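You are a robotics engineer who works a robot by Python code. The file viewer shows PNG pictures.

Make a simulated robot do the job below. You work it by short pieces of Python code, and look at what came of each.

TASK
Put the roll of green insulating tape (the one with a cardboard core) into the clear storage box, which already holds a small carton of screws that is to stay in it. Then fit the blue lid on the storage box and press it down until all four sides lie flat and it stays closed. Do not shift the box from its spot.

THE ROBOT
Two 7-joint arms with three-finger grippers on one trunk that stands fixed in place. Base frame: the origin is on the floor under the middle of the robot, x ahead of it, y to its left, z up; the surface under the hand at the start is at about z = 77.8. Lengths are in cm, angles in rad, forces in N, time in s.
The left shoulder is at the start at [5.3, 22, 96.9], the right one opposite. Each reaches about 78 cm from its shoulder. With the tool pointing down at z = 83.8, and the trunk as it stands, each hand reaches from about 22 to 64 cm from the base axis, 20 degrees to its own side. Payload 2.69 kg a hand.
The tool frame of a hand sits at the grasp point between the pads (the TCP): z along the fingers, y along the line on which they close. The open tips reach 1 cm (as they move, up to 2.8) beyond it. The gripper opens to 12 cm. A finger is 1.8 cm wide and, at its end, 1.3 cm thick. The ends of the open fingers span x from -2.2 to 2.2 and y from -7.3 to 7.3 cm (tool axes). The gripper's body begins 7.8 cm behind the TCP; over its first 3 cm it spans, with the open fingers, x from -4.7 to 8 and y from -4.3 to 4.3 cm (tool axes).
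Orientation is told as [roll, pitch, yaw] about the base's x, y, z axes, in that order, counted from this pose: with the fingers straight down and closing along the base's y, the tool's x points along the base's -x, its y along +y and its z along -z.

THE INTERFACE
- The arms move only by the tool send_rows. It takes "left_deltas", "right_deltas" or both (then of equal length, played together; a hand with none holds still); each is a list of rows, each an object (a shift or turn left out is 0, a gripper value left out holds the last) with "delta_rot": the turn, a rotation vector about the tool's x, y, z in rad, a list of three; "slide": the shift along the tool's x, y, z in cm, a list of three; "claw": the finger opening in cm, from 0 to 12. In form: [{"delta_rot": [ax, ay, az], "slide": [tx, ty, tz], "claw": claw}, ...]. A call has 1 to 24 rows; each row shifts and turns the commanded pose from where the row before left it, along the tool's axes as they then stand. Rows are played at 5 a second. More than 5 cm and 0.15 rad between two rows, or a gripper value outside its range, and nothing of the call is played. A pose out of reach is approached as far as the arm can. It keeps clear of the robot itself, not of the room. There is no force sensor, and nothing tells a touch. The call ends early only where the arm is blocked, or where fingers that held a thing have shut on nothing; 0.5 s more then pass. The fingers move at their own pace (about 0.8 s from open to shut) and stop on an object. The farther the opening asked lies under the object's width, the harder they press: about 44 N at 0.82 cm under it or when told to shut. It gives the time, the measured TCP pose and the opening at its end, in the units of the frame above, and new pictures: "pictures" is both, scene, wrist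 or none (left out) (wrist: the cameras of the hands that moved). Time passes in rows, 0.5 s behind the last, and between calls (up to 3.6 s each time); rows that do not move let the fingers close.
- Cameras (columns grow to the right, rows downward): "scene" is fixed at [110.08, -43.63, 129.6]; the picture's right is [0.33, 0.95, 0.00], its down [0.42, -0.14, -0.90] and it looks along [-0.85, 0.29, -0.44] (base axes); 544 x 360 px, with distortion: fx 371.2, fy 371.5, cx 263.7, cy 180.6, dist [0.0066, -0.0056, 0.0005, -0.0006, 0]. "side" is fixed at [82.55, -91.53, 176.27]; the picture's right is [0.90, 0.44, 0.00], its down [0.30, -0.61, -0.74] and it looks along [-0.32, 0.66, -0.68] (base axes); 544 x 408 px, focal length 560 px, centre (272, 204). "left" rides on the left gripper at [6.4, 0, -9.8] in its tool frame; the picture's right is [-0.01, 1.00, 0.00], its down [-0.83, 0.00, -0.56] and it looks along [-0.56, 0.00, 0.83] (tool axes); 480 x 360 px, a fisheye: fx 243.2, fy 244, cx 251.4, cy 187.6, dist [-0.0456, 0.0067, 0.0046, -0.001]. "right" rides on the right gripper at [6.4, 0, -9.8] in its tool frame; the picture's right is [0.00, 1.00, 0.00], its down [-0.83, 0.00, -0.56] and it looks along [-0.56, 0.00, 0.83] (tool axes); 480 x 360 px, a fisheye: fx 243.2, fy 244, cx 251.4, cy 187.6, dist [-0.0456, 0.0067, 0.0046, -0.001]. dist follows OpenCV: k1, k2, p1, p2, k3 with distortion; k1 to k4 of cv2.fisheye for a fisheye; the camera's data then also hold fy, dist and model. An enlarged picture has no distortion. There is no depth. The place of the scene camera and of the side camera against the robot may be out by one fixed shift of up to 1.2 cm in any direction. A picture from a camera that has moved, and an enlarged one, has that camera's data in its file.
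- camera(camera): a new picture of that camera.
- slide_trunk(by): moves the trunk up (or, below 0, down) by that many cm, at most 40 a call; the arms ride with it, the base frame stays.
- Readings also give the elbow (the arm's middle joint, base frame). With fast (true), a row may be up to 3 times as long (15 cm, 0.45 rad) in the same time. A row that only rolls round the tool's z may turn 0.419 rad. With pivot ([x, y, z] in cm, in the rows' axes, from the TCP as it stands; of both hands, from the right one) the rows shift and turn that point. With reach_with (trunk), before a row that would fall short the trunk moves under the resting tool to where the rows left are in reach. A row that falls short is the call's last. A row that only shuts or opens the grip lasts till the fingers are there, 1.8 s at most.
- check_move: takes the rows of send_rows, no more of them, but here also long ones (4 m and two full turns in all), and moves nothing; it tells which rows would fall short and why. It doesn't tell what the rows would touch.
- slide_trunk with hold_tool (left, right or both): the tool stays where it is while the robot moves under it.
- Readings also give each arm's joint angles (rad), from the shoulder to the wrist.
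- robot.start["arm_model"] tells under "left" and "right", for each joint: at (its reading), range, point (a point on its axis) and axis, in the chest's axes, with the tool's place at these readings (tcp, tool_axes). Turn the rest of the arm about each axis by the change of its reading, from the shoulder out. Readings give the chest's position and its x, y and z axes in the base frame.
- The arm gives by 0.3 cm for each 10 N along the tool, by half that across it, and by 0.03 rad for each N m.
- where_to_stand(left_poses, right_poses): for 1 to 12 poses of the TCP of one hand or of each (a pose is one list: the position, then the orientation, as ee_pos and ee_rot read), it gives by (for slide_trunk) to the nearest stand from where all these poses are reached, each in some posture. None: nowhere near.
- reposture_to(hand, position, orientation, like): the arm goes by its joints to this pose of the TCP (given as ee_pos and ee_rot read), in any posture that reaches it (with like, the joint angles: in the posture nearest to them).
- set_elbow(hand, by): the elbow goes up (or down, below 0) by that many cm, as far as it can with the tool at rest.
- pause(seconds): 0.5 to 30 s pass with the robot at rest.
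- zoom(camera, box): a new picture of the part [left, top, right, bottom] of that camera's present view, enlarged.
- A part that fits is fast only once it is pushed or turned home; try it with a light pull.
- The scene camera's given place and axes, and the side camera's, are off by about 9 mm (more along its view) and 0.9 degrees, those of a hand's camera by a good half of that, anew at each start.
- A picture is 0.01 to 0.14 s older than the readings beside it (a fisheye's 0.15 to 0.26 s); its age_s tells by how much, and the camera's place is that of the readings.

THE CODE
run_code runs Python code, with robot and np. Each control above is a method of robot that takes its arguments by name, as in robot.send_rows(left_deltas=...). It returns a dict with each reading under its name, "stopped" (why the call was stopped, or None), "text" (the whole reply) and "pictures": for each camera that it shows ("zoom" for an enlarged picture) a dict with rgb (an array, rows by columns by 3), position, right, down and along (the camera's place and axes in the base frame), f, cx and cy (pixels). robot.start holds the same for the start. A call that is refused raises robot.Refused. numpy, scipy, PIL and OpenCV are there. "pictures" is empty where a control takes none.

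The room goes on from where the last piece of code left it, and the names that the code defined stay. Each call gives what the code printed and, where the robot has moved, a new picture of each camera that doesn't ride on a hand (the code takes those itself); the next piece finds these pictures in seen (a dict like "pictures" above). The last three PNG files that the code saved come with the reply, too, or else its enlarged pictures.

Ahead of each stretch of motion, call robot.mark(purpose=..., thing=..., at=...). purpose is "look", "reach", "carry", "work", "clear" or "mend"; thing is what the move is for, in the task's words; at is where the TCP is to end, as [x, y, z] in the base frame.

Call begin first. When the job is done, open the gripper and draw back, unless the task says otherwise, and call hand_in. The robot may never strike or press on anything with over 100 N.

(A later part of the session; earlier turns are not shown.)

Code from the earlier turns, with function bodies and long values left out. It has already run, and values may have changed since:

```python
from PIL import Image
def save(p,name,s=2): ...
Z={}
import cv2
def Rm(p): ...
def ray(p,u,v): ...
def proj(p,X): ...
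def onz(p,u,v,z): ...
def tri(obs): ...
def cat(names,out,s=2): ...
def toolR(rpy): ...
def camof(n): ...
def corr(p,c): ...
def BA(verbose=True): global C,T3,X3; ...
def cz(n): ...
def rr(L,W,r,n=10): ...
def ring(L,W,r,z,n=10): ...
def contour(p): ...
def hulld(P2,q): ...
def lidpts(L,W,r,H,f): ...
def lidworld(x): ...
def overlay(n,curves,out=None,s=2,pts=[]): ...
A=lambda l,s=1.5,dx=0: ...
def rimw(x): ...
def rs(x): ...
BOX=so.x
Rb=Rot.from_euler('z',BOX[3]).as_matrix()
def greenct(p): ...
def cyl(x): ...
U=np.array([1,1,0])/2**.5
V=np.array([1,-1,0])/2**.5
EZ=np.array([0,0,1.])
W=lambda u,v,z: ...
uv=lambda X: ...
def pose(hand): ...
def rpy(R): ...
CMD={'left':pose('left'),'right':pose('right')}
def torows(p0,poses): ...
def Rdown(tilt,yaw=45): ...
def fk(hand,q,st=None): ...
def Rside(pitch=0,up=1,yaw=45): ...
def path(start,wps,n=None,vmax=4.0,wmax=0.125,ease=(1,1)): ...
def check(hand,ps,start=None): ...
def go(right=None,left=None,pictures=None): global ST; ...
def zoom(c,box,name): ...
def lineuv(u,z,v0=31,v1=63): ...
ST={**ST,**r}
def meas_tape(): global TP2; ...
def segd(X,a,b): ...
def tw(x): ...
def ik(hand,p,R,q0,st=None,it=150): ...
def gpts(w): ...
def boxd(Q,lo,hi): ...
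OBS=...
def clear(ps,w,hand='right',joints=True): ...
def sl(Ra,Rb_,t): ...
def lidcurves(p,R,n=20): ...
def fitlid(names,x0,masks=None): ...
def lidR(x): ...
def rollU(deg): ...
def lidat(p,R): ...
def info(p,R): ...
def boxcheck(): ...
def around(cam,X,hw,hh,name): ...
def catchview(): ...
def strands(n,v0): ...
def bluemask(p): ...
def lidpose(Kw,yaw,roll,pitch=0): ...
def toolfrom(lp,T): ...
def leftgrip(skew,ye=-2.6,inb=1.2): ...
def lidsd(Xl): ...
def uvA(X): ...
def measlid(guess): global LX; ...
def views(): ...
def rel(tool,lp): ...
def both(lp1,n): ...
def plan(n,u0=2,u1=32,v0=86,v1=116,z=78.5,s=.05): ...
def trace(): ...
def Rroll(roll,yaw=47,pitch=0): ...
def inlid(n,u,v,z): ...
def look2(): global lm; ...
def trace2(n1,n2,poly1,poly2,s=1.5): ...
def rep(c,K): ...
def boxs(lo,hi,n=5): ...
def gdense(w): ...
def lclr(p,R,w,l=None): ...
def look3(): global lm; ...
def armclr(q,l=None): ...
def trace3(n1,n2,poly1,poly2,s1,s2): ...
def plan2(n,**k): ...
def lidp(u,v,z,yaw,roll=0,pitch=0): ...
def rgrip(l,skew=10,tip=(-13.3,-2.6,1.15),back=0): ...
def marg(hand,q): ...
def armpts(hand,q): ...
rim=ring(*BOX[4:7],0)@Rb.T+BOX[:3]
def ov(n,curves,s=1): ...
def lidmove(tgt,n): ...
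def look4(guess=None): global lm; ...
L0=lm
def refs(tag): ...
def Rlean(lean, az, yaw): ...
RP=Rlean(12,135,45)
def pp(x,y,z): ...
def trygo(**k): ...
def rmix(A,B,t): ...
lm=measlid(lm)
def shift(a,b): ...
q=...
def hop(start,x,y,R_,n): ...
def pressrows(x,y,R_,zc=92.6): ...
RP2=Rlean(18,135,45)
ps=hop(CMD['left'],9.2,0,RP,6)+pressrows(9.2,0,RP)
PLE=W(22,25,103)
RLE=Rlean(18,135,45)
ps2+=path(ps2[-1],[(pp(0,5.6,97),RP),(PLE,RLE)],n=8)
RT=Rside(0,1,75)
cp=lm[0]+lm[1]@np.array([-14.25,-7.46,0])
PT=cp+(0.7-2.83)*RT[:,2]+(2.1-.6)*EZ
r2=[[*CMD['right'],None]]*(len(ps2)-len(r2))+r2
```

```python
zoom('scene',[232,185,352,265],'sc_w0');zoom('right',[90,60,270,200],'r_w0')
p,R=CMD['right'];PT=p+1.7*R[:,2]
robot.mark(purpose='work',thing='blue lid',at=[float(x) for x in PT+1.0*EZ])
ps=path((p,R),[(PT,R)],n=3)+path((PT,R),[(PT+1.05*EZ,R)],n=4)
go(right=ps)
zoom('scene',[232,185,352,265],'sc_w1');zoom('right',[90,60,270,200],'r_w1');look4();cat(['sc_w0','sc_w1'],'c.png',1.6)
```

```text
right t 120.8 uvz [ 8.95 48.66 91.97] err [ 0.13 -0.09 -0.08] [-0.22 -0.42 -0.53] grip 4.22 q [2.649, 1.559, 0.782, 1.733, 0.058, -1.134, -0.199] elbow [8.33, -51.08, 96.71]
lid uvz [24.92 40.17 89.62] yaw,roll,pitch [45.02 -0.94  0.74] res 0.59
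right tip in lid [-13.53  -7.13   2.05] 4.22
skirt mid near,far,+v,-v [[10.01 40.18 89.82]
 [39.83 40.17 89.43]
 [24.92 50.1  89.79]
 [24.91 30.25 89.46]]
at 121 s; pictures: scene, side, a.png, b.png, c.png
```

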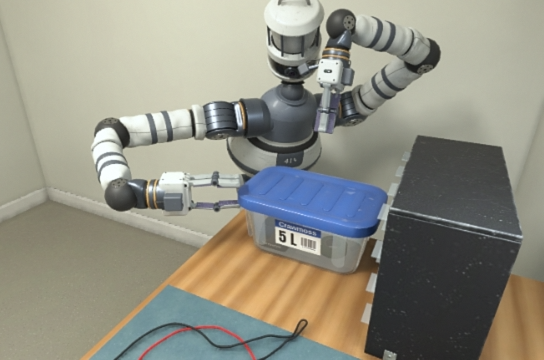

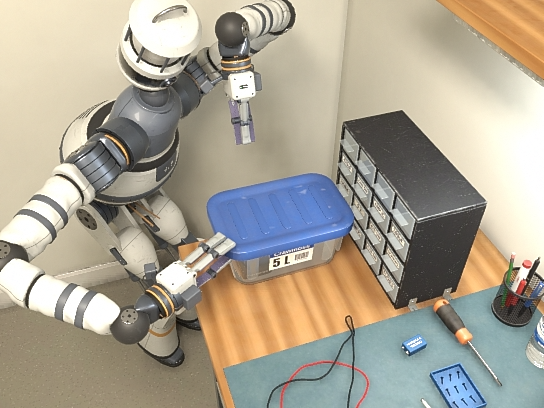

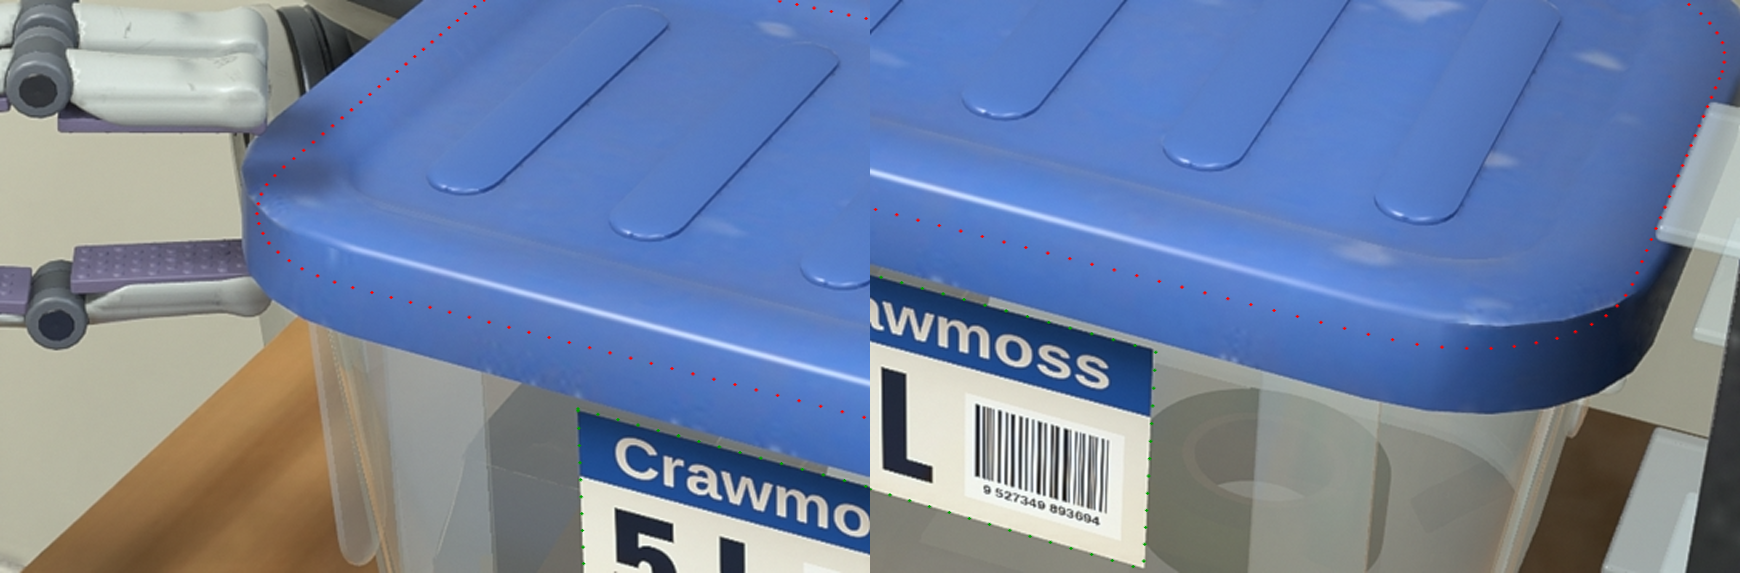

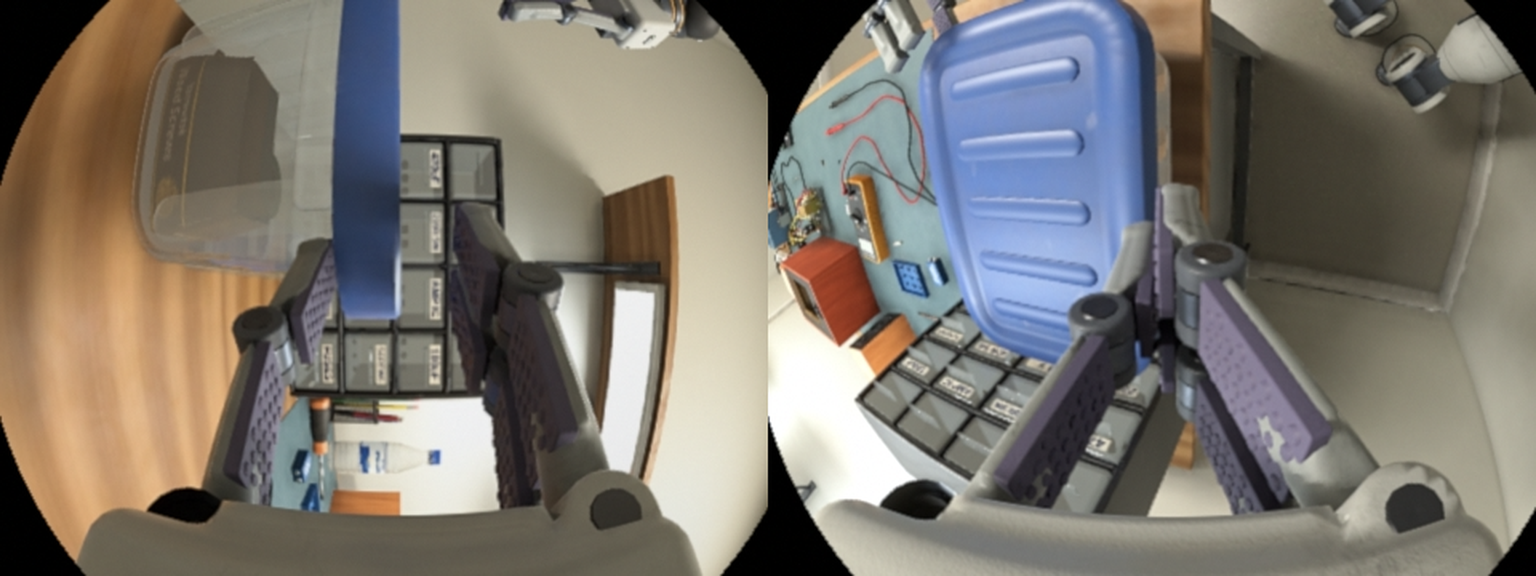

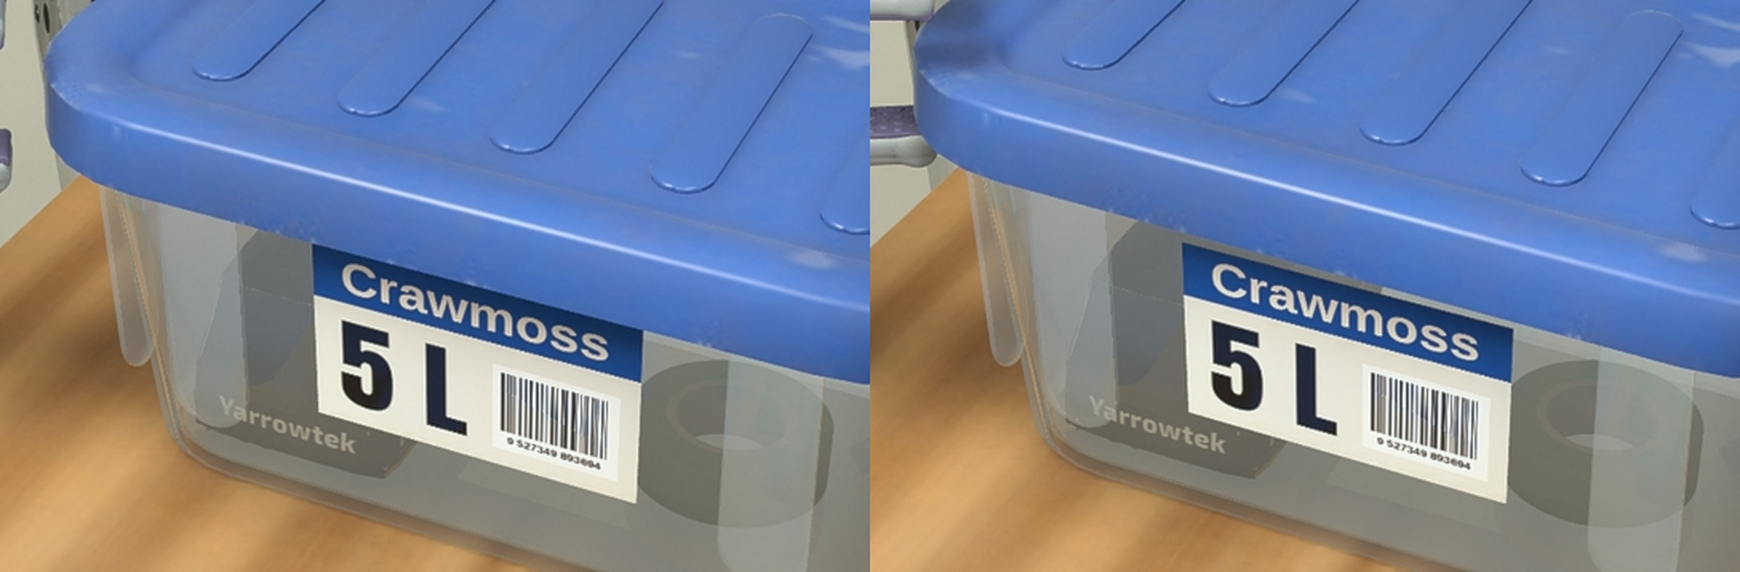

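```python
p,R=CMD['right']
ps=[[p-.2*R[:,2],R,None],[p-.4*R[:,2],R,None]]+path((p-.4*R[:,2],R),[(p-.4*R[:,2]+.55*EZ,R)],n=3)
robot.mark(purpose='work',thing='blue lid',at=[float(x) for x in ps[-1][0]])
go(right=ps)
zoom('scene',[232,185,352,265],'sc_w2');zoom('right',[90,60,270,200],'r_w2');look4();cat(['sc_w0','sc_w2'],'c.png',1.6);cat(['r_w0','r_w1','r_w2'],'b.png',1.2)
```

```text
right t 122.1 uvz [ 8.58 48.96 92.64] err [0.11 0.01 0.04] [-0.11 -0.45 -0.53] grip 4.23 q [2.662, 1.569, 0.794, 1.726, 0.045, -1.147, -0.171] elbow [8.3, -51.43, 96.54]
lid uvz [24.86 40.22 89.93] yaw,roll,pitch [45.15 -1.79  1.61] res 0.58
right tip in lid [-13.91  -7.38   2.09] 4.23
skirt mid near,far,+v,-v [[ 9.96 40.26 90.35]
 [39.77 40.19 89.51]
 [24.9  50.15 90.24]
 [24.83 30.3  89.62]]
at 122 s; pictures: scene, side, a.png, c.png, b.png
```

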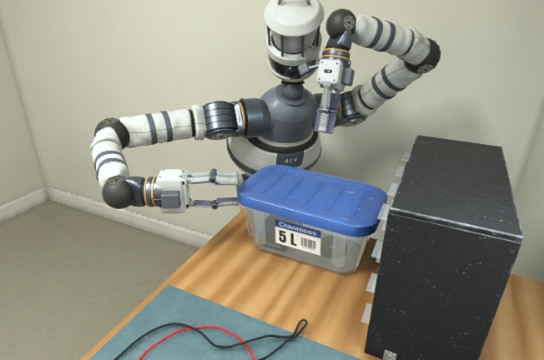

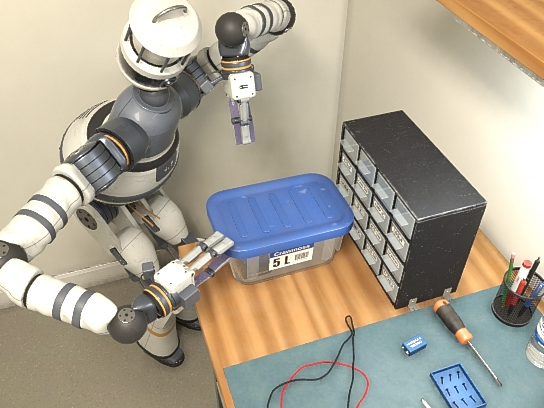

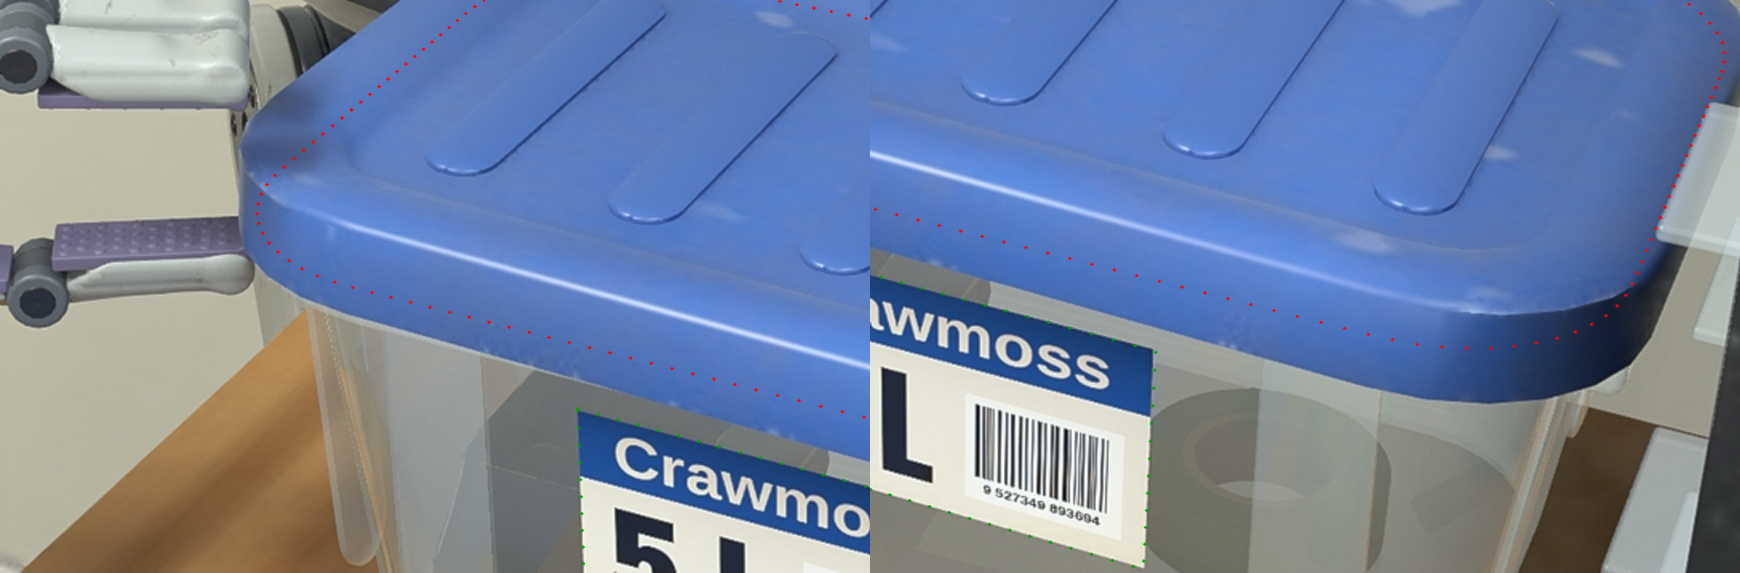

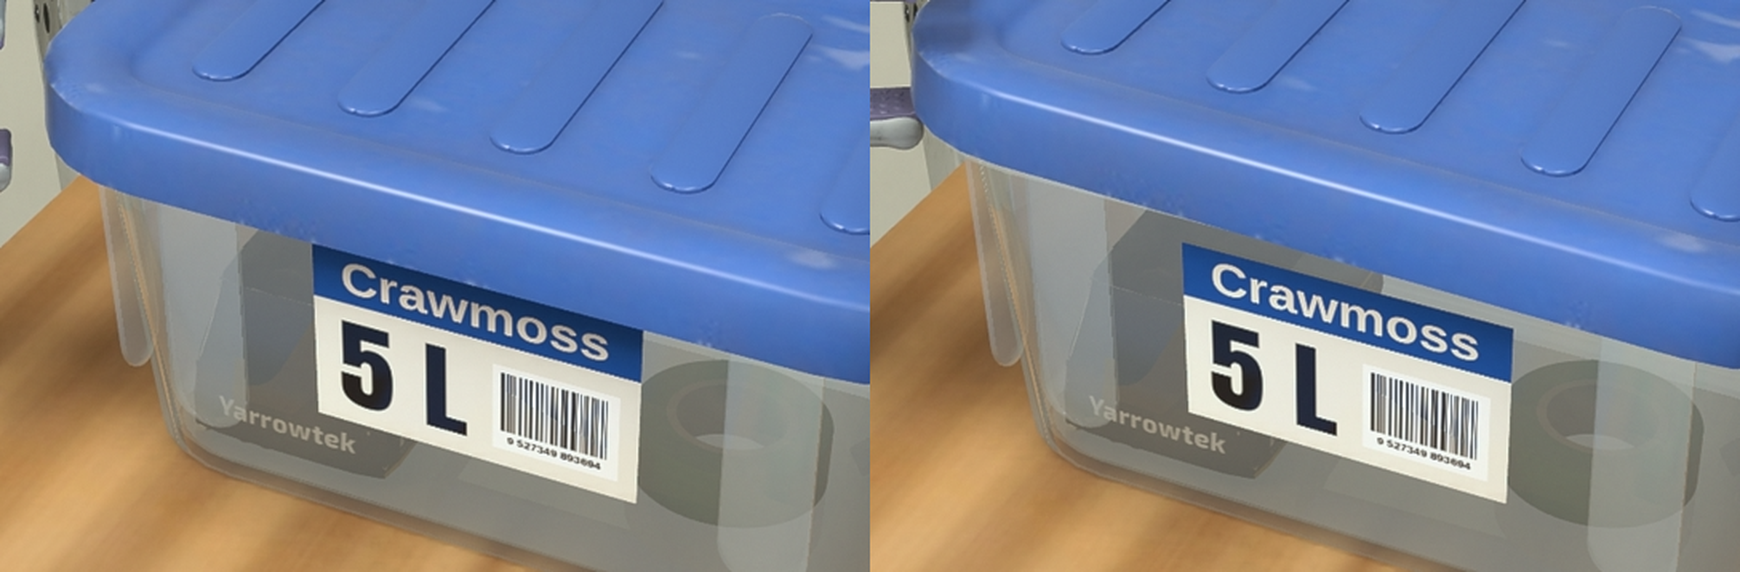

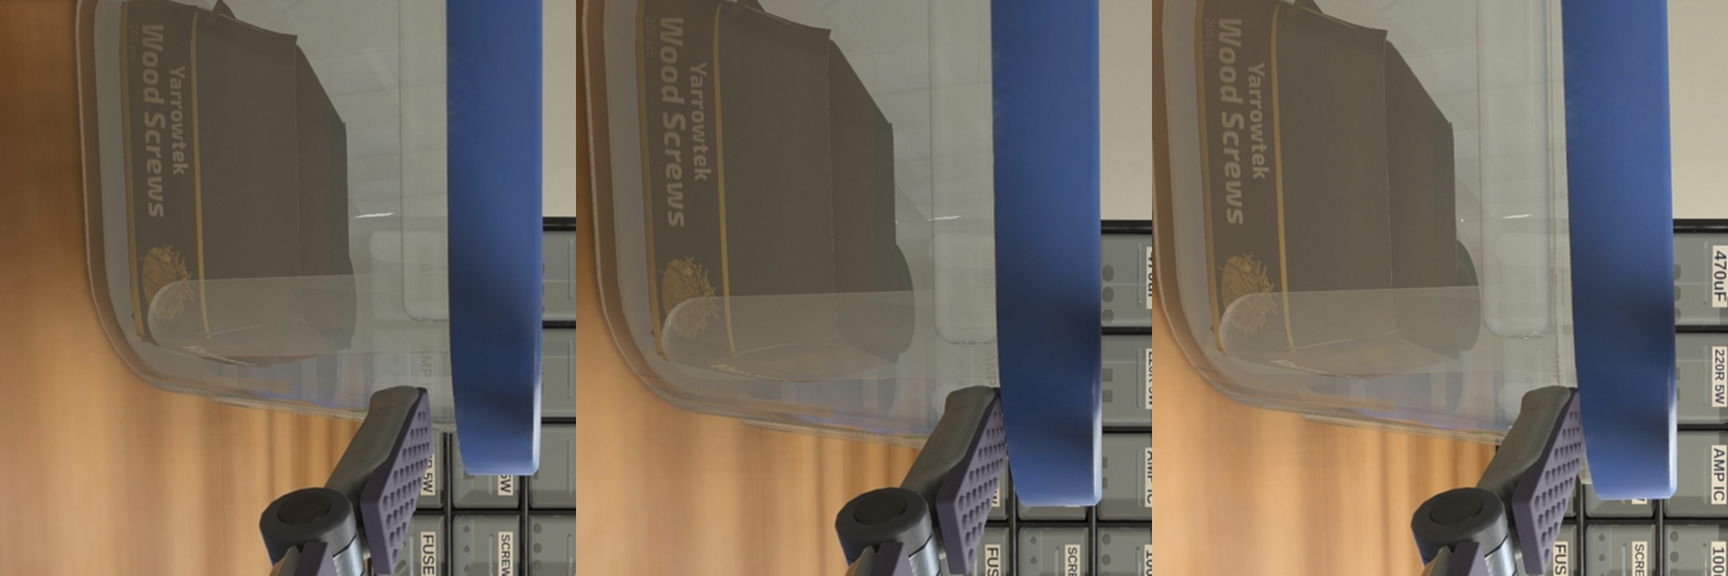

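```python
p,R=CMD['right']
ps=path((p,R),[(p-1.6*EZ,R)],n=4)+path((p-1.6*EZ,R),[(p-1.6*EZ-1.6*R[:,2]+.8*V,R)],n=2)
robot.mark(purpose='mend',thing='blue lid',at=[float(x) for x in ps[-1][0]])
go(right=ps);refs('5');zoom('scene',[232,185,352,265],'sc_w3');lm=measlid(L0)
def tshift(a,b,box):
    A=cv2.cvtColor(np.asarray(Z[a]['rgb']).astype(np.uint8),cv2.COLOR_RGB2GRAY).astype(np.float32);B=cv2.cvtColor(np.asarray(Z[b]['rgb']).astype(np.uint8),cv2.COLOR_RGB2GRAY).astype(np.float32)
    A=cv2.GaussianBlur(A,(0,0),1)-cv2.GaussianBlur(A,(0,0),6);B=cv2.GaussianBlur(B,(0,0),1)-cv2.GaussianBlur(B,(0,0),6)
    x0,y0,x1,y1=box;m=20;r=cv2.matchTemplate(B[y0-m:y1+m,x0-m:x1+m],A[y0:y1,x0:x1],cv2.TM_CCOEFF_NORMED);j,i=np.unravel_index(r[1:-1,1:-1].argmax(),r[1:-1,1:-1].shape);i+=1;j+=1
    f=lambda a,b,c:.5*(a-c)/(a-2*b+c)
    return np.round([i-m+f(*r[j,i-1:i+2]),j-m+f(*r[j-1:j+2,i]),r[j,i]],2)
def cmp(a,b):
    print(a,b,'lid near rib',tshift('sc_n'+a,'sc_n'+b,(230,110,320,155)),'lid far rib',tshift('sc_f'+a,'sc_f'+b,(135,75,245,125)),'box',tshift('sc_n'+a,'sc_n'+b,(115,300,190,338)),'(px, ~42 px/cm)')
for t in'245':cmp('0',t)
print('label',tshift('sc_w0','sc_w3',(200,200,395,310)))
cat(['sc_n4','sc_n5'],'a.png',1.5);cat(['sc_f4','sc_f5'],'b.png',1.5)
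```

```text
right t 123.8 uvz [ 7.12 50.58 91.03] err [0.03 0.03 0.03] [-0.05 -0.46 -0.58] grip 4.23 q [2.63, 1.55, 0.763, 1.632, 0.077, -1.232, -0.236] elbow [8.44, -51.23, 96.69]
lid uvz [24.92 40.17 89.4 ] yaw,roll,pitch [45.45 -0.3   0.33] res 0.55
0 2 lid near rib [0.08 0.15 0.99] lid far rib [0.03 0.21 0.99] box [-0.05  0.29  1.  ] (px, ~42 px/cm)
0 4 lid near rib [0.24 0.21 0.99] lid far rib [ 0.38 -0.11  0.99] box [0.02 1.05 0.95] (px, ~42 px/cm)
0 5 lid near rib [-3.52  0.72  0.96] lid far rib [-2.5  -0.61  0.96] box [-0.    1.49  0.94] (px, ~42 px/cm)
label [-0.  0.  1.]
at 124 s; pictures: scene, side, a.png, b.png
```

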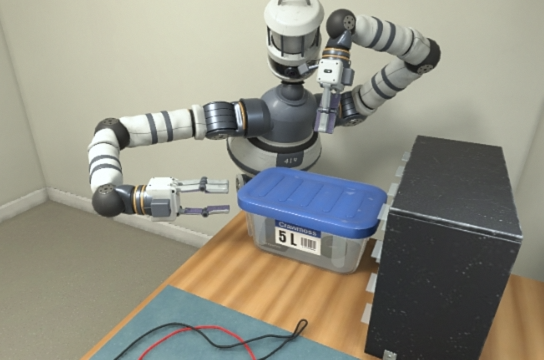

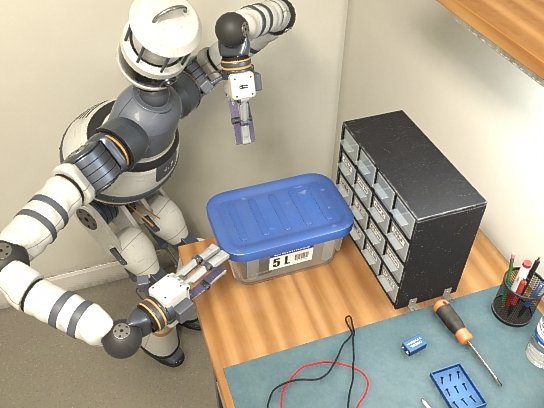

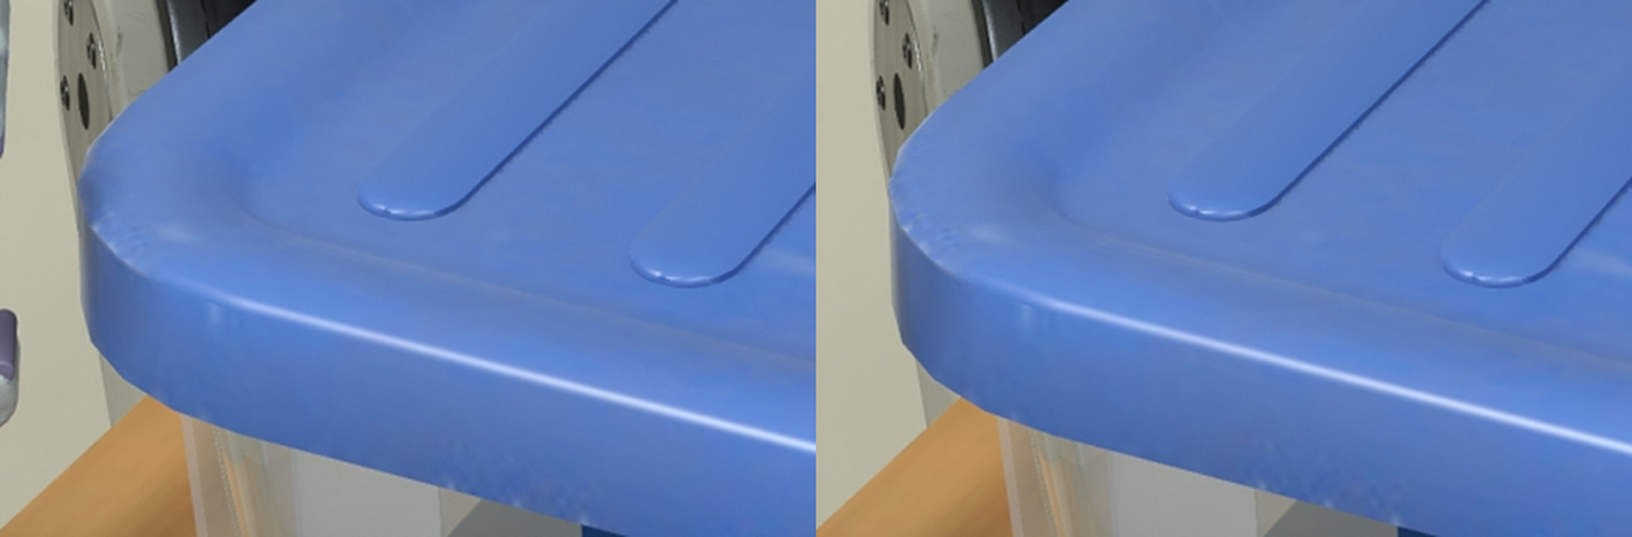

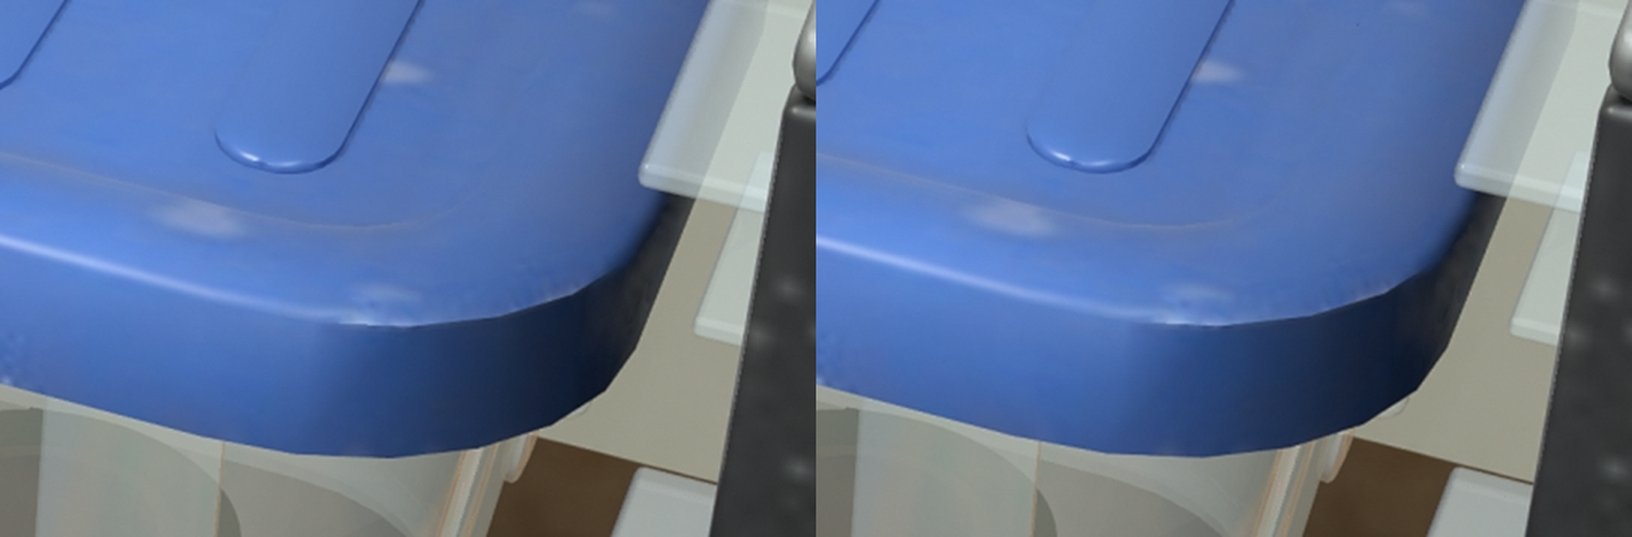

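```python
RSL=Rlean(20,135,45);wL=9;eL=1+np.sqrt(5.9**2-(wL/2-1.7)**2)-4.04
PSL=W(24.92,30.24+.15-.55,88.95)-RSL@np.array([0,wL/2,eL])
RSR=Rside(0,1,85);PSR=W(24.92,50.1+.55,89.75)-RSR@np.array([2.2,0,2.6])
print(uv(PSL),uv(PSR))
lps=path(CMD['left'],[(PSL+4.5*EZ-1.5*V,RSL),(PSL,RSL)],n=10);lps[0][2]=wL
rps=path(CMD['right'],[(W(11,54.7,90.5),Rside(0,1,80)),(W(18,55.6,90),RSR),(PSR,RSR)],n=10);rps[2][2]=0.0
check('left',lps);check('right',rps)
print([round(float(lclr(a[0],a[1],wL,lm)),1) for a in lps]);print([round(float(min(lclr(a[0],a[1],w,lm) for w in(0,2))),1) for a in rps])
```

```text
[24.92 33.33 92.51] [24.34 54.01 89.75]
10 rows; max step 2.05 0.01
every row is in reach
10 rows; max step 2.73 0.04
every row is in reach
[10.5, 9.9, 8.2, 6.4, 4.6, 2.9, 1.4, 0.7, 0.4, 0.3]
[1.6, 1.4, 1.6, 2.1, 2.1, 2.0, 1.7, 1.1, 0.6, 0.4]
at 124 s; pictures: scene, side
```

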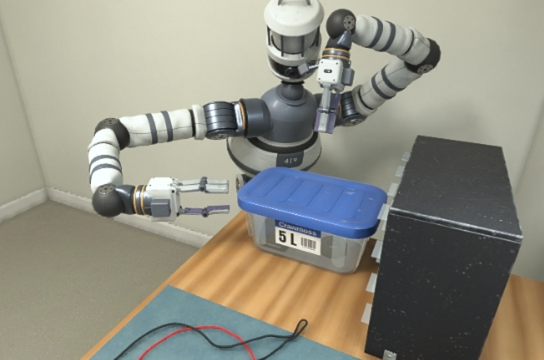

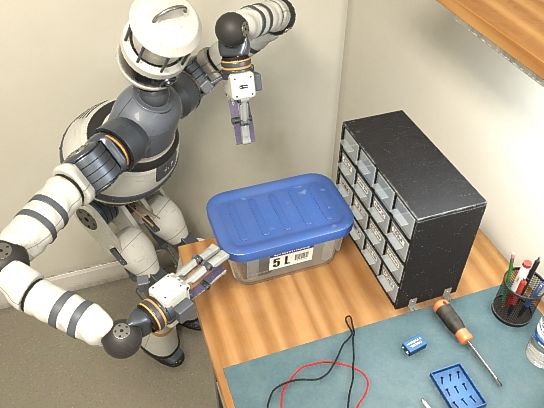

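```python
PSL=PSL-.25*V+.1*EZ;PSR=PSR+.15*V
lps=path(CMD['left'],[(PSL+4.5*EZ-1.5*V,RSL),(PSL,RSL)],n=10);lps[0][2]=wL
rps=path(CMD['right'],[(W(11,54.7,90.5),Rside(0,1,80)),(W(18,55.6,90),RSR),(PSR,RSR)],n=10);rps[2][2]=0.0
robot.mark(purpose='mend',thing='blue lid',at=[float(x) for x in PSR])
go(right=rps,left=lps)
def tips():
    a=pose('left');b=pose('right');return a[0]+a[1]@np.array([0,wL/2,eL]),b[0]+b[1]@np.array([2.2,0.6,2.6])
def look5():
    tl,tr=tips();print('tips',uv(tl),uv(tr))
    around('left',tl+EZ,45,45,'l_g');around('right',tr,40,40,'r_g');around('side',tr,40,30,'side_g');cat(['l_g','r_g','side_g'],'c.png',1.25)
    zoom('scene',[232,185,352,265],'sc_w3');print('label',tshift('sc_w0','sc_w3',(305,235,395,305)))
look5()
```

```text
right t 126.2 uvz [24.5  54.19 89.8 ] err [0.16 0.03 0.05] [-0.3  -0.32 -0.44] grip 0.0 q [2.168, 0.756, 0.902, 0.871, 0.496, -1.485, -0.37] elbow [28.02, -40.48, 98.09]
left t 126.2 uvz [24.85 33.21 92.47] err [-0.07  0.13 -0.14] [0.   0.16 0.03] grip 9.05 q [2.529, 0.232, 1.569, 1.698, -1.306, -1.351, 2.285] elbow [30.88, 25.88, 110.44]
tips [24.85 29.71 88.91] [25.1  50.83 90.37]
label [ 0.01 -0.01  0.97]
at 126 s; pictures: scene, side, c.png
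```

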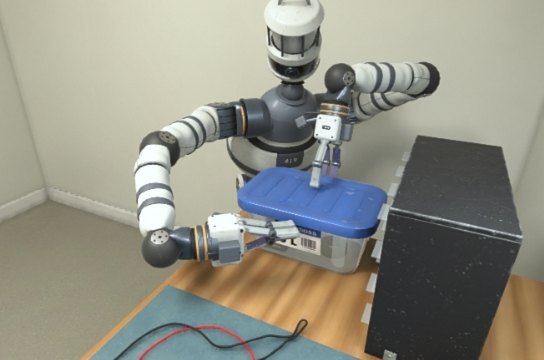

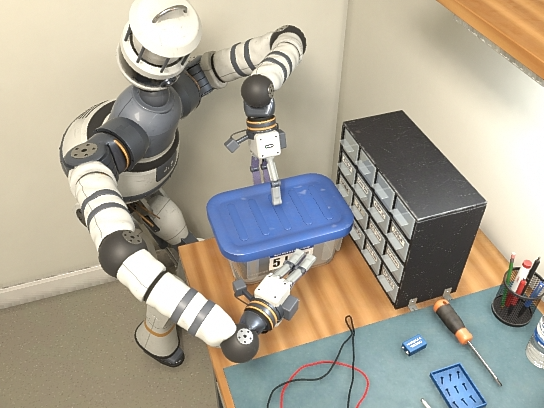

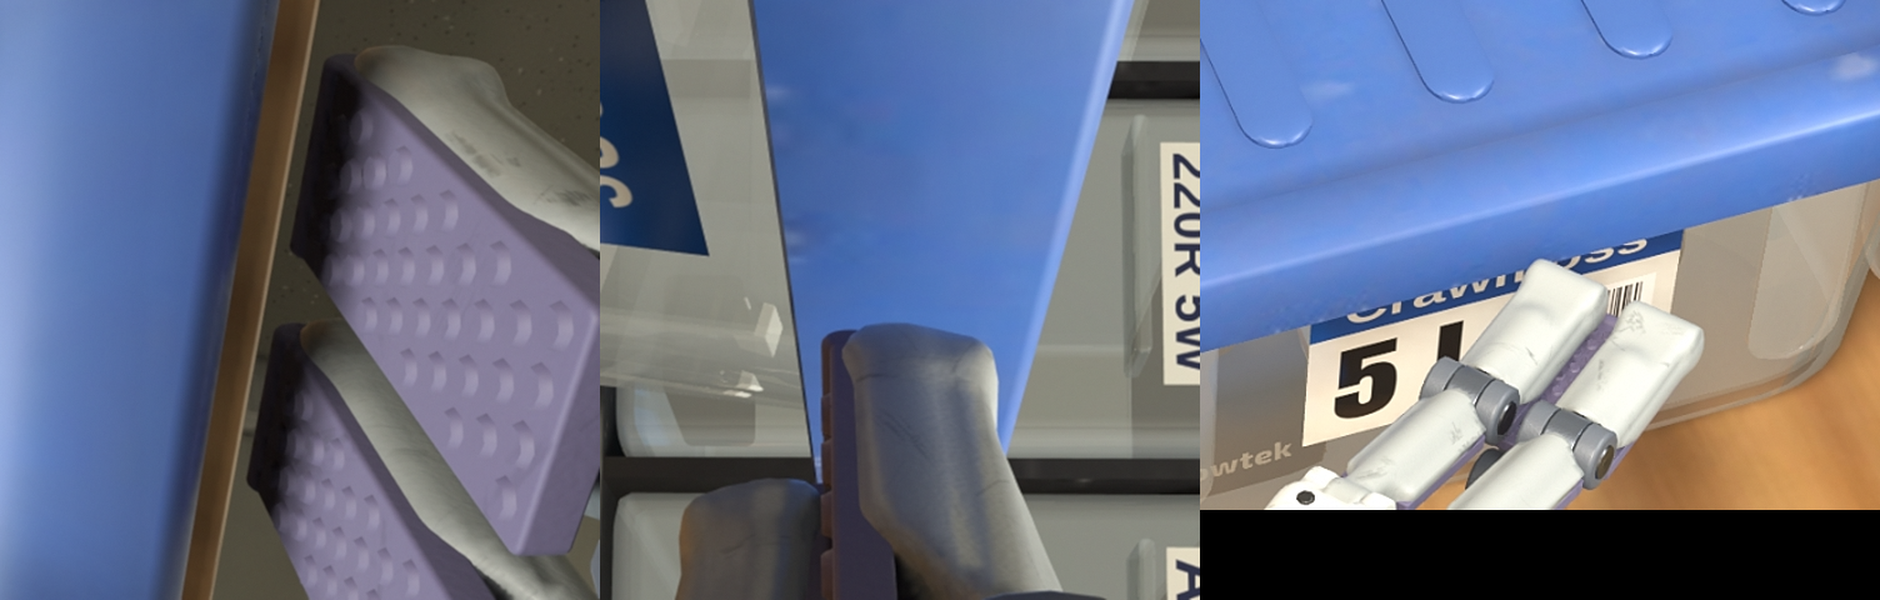

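```python
def two(dl,dr,n,ease=(1,1)):
    return dict(left=path(CMD['left'],[(CMD['left'][0]+dl,CMD['left'][1])],n=n,ease=ease),right=path(CMD['right'],[(CMD['right'][0]+dr,CMD['right'][1])],n=n,ease=ease))
go(**two(.88*V,-1.1*V-.12*U,4));look5();lm=measlid(lm)
```

```text
right t 127.5 uvz [24.35 53.37 89.86] err [0.12 0.31 0.11] [-0.43 -0.42 -0.79] grip 0.0 q [2.201, 0.796, 0.894, 0.974, 0.485, -1.426, -0.393] elbow [27.22, -41.15, 98.96]
left t 127.5 uvz [24.87 33.88 92.63] err [-0.05 -0.08  0.02] [0.33 0.49 0.03] grip 9.13 q [2.525, 0.206, 1.562, 1.656, -1.299, -1.356, 2.264] elbow [30.95, 25.48, 110.44]
tips [24.86 30.35 89.1 ] [24.97 50.01 90.42]
label [-0.02  0.01  0.96]
lid uvz [24.9  40.22 89.41] yaw,roll,pitch [45.36 -0.35  0.25] res 0.63
at 127 s; pictures: scene, side, c.png
```

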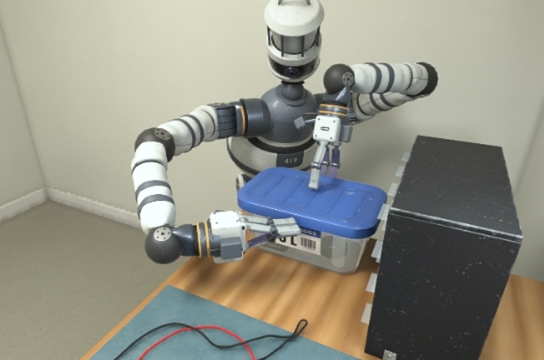

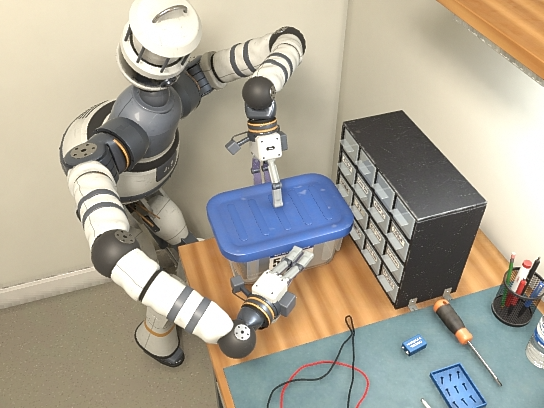

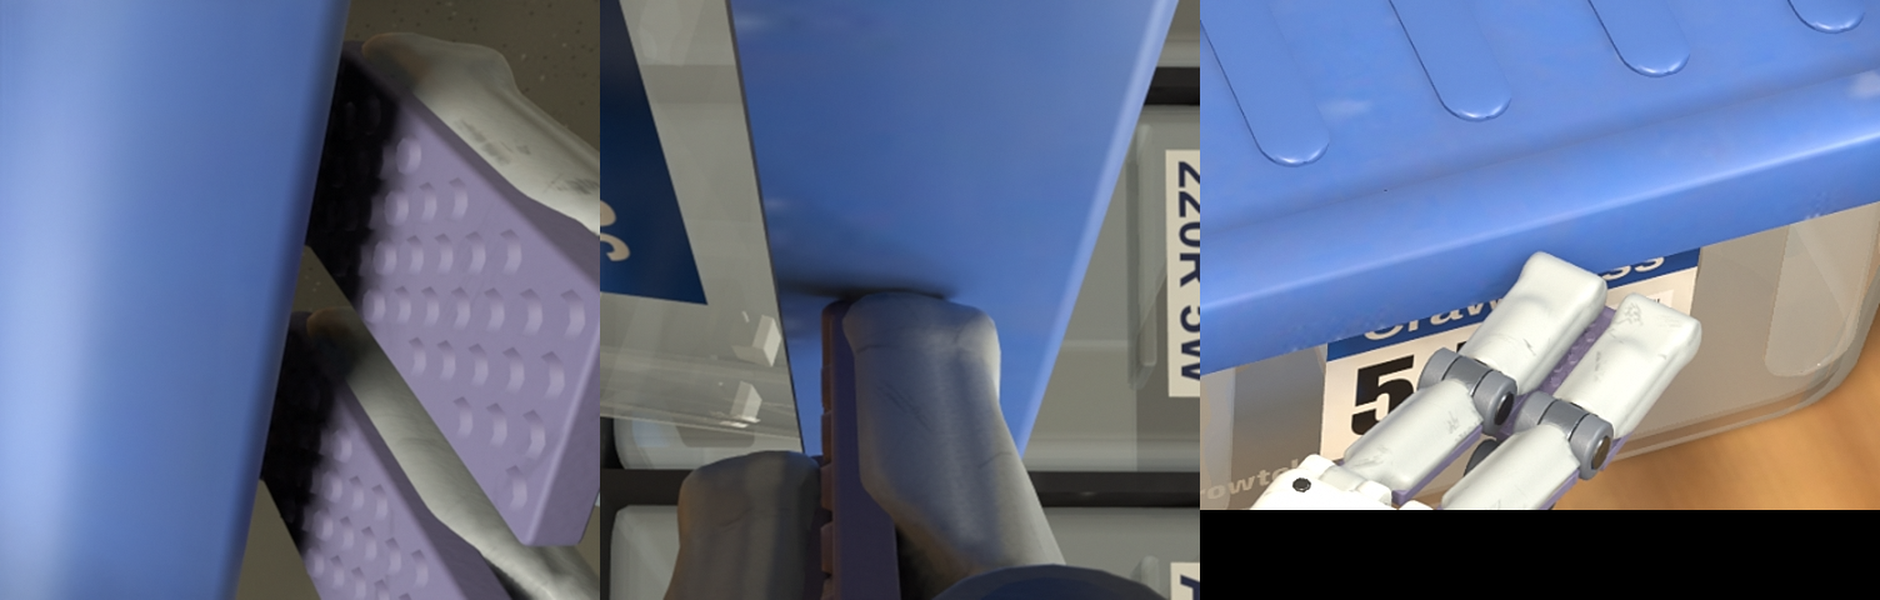

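```python
k=two(5*EZ+.02*V,5*EZ-.08*V,7);check('left',k['left']);check('right',k['right'])
robot.mark(purpose='mend',thing='blue lid',at=[float(x) for x in k['right'][-1][0]])
go(**k);look5();lm=measlid((lm[0]+5*EZ,lm[1]))
```

```text
7 rows; max step 1.08 0.0
every row is in reach
7 rows; max step 1.08 0.0
every row is in reach
right t 129.6 uvz [24.17 53.27 94.67] err [-0.05  0.3  -0.08] [-0.56 -0.52 -0.9 ] grip 0.0 q [2.32, 0.822, 0.885, 1.025, 0.468, -1.401, -0.298] elbow [26.36, -41.91, 101.34]
left t 129.6 uvz [24.91 33.81 97.39] err [-0.01 -0.18 -0.22] [0.49 0.25 0.21] grip 9.02 q [2.592, 0.182, 1.623, 1.539, -1.225, -1.452, 2.201] elbow [29.78, 24.5, 112.35]
tips [24.91 30.28 93.86] [24.8  49.92 95.23]
label [-18.89  -5.98   0.93]
lid uvz [24.89 40.13 94.68] yaw,roll,pitch [44.19  2.16 19.3 ] res 0.44
at 130 s; pictures: scene, side, c.png
```

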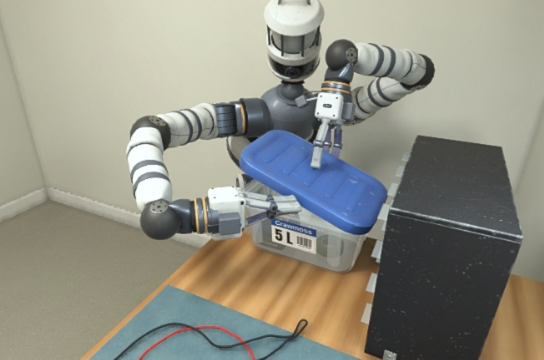

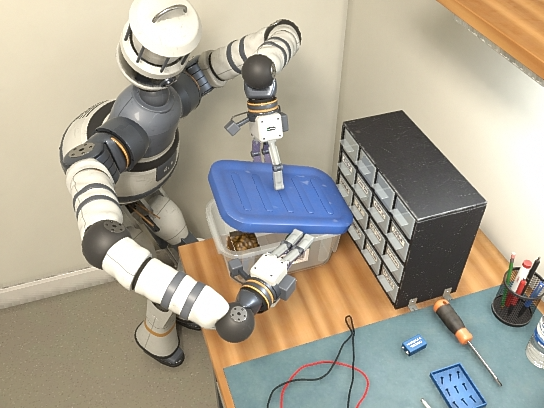

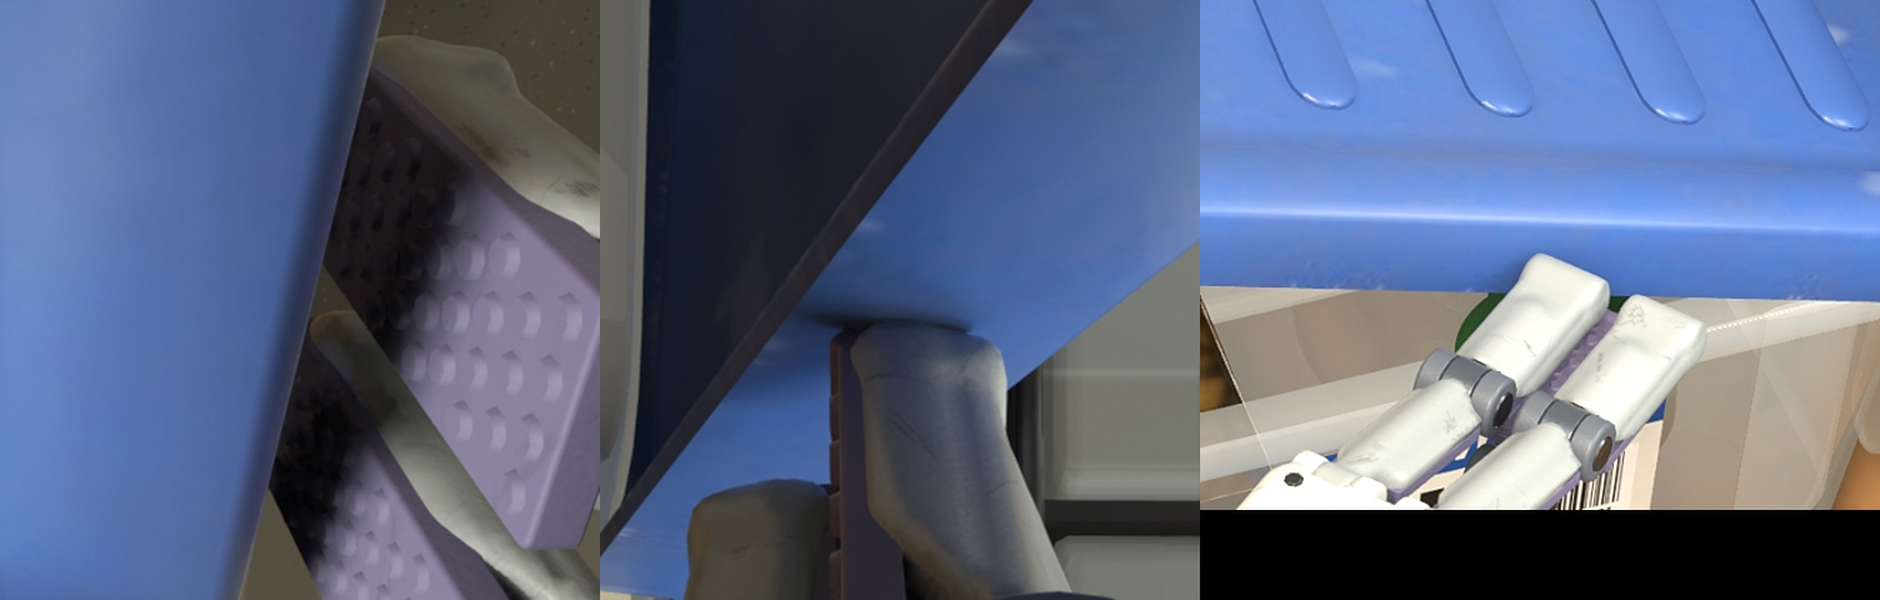

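```python
def measbox(show=None):
    # track the label between reference and present close-ups
    lab=np.array([X3[k] for k in['lab1','lab2','lab3','lab4']]);return lab
print(uvA(measbox()),list(X3.keys()))
zoom('scene',[232,165,400,285],'sc_w4');zoom('side',[195,150,365,295],'side_w4')
lab=measbox();bs=ring(23,13.3,3,77.8-BOX[2])@Rb.T+BOX[:3]
Image.fromarray(ov('sc_w4',[rim,lab,bs],2.6)).save('a.png');Image.fromarray(ov('side_w4',[rim,lab,bs],2.6)).save('b.png')
Z['r15']=robot.camera(camera='right')['pictures']['right'];Z['l15']=robot.camera(camera='left')['pictures']['left'];cat(['r15','l15'],'c.png',1.9)
```

```text
[[19.96 48.3  88.31]
 [29.93 48.06 88.08]
 [29.92 47.56 81.81]
 [20.   47.7  81.97]] ['cartA', 'cartB', 'cartC', 'cartD', 'tab', 'tape', 'spot1', 'spot2', 'spot3', 'tr1', 'tr2', 'tr3', 'scrmid', 'sdtip', 'cabTL', 'cabTR', 'cabFR', 'cabFL', 'cabBot', 'lab1', 'lab2', 'lab3', 'lab4']
at 130 s; pictures: a.png, b.png, c.png
```

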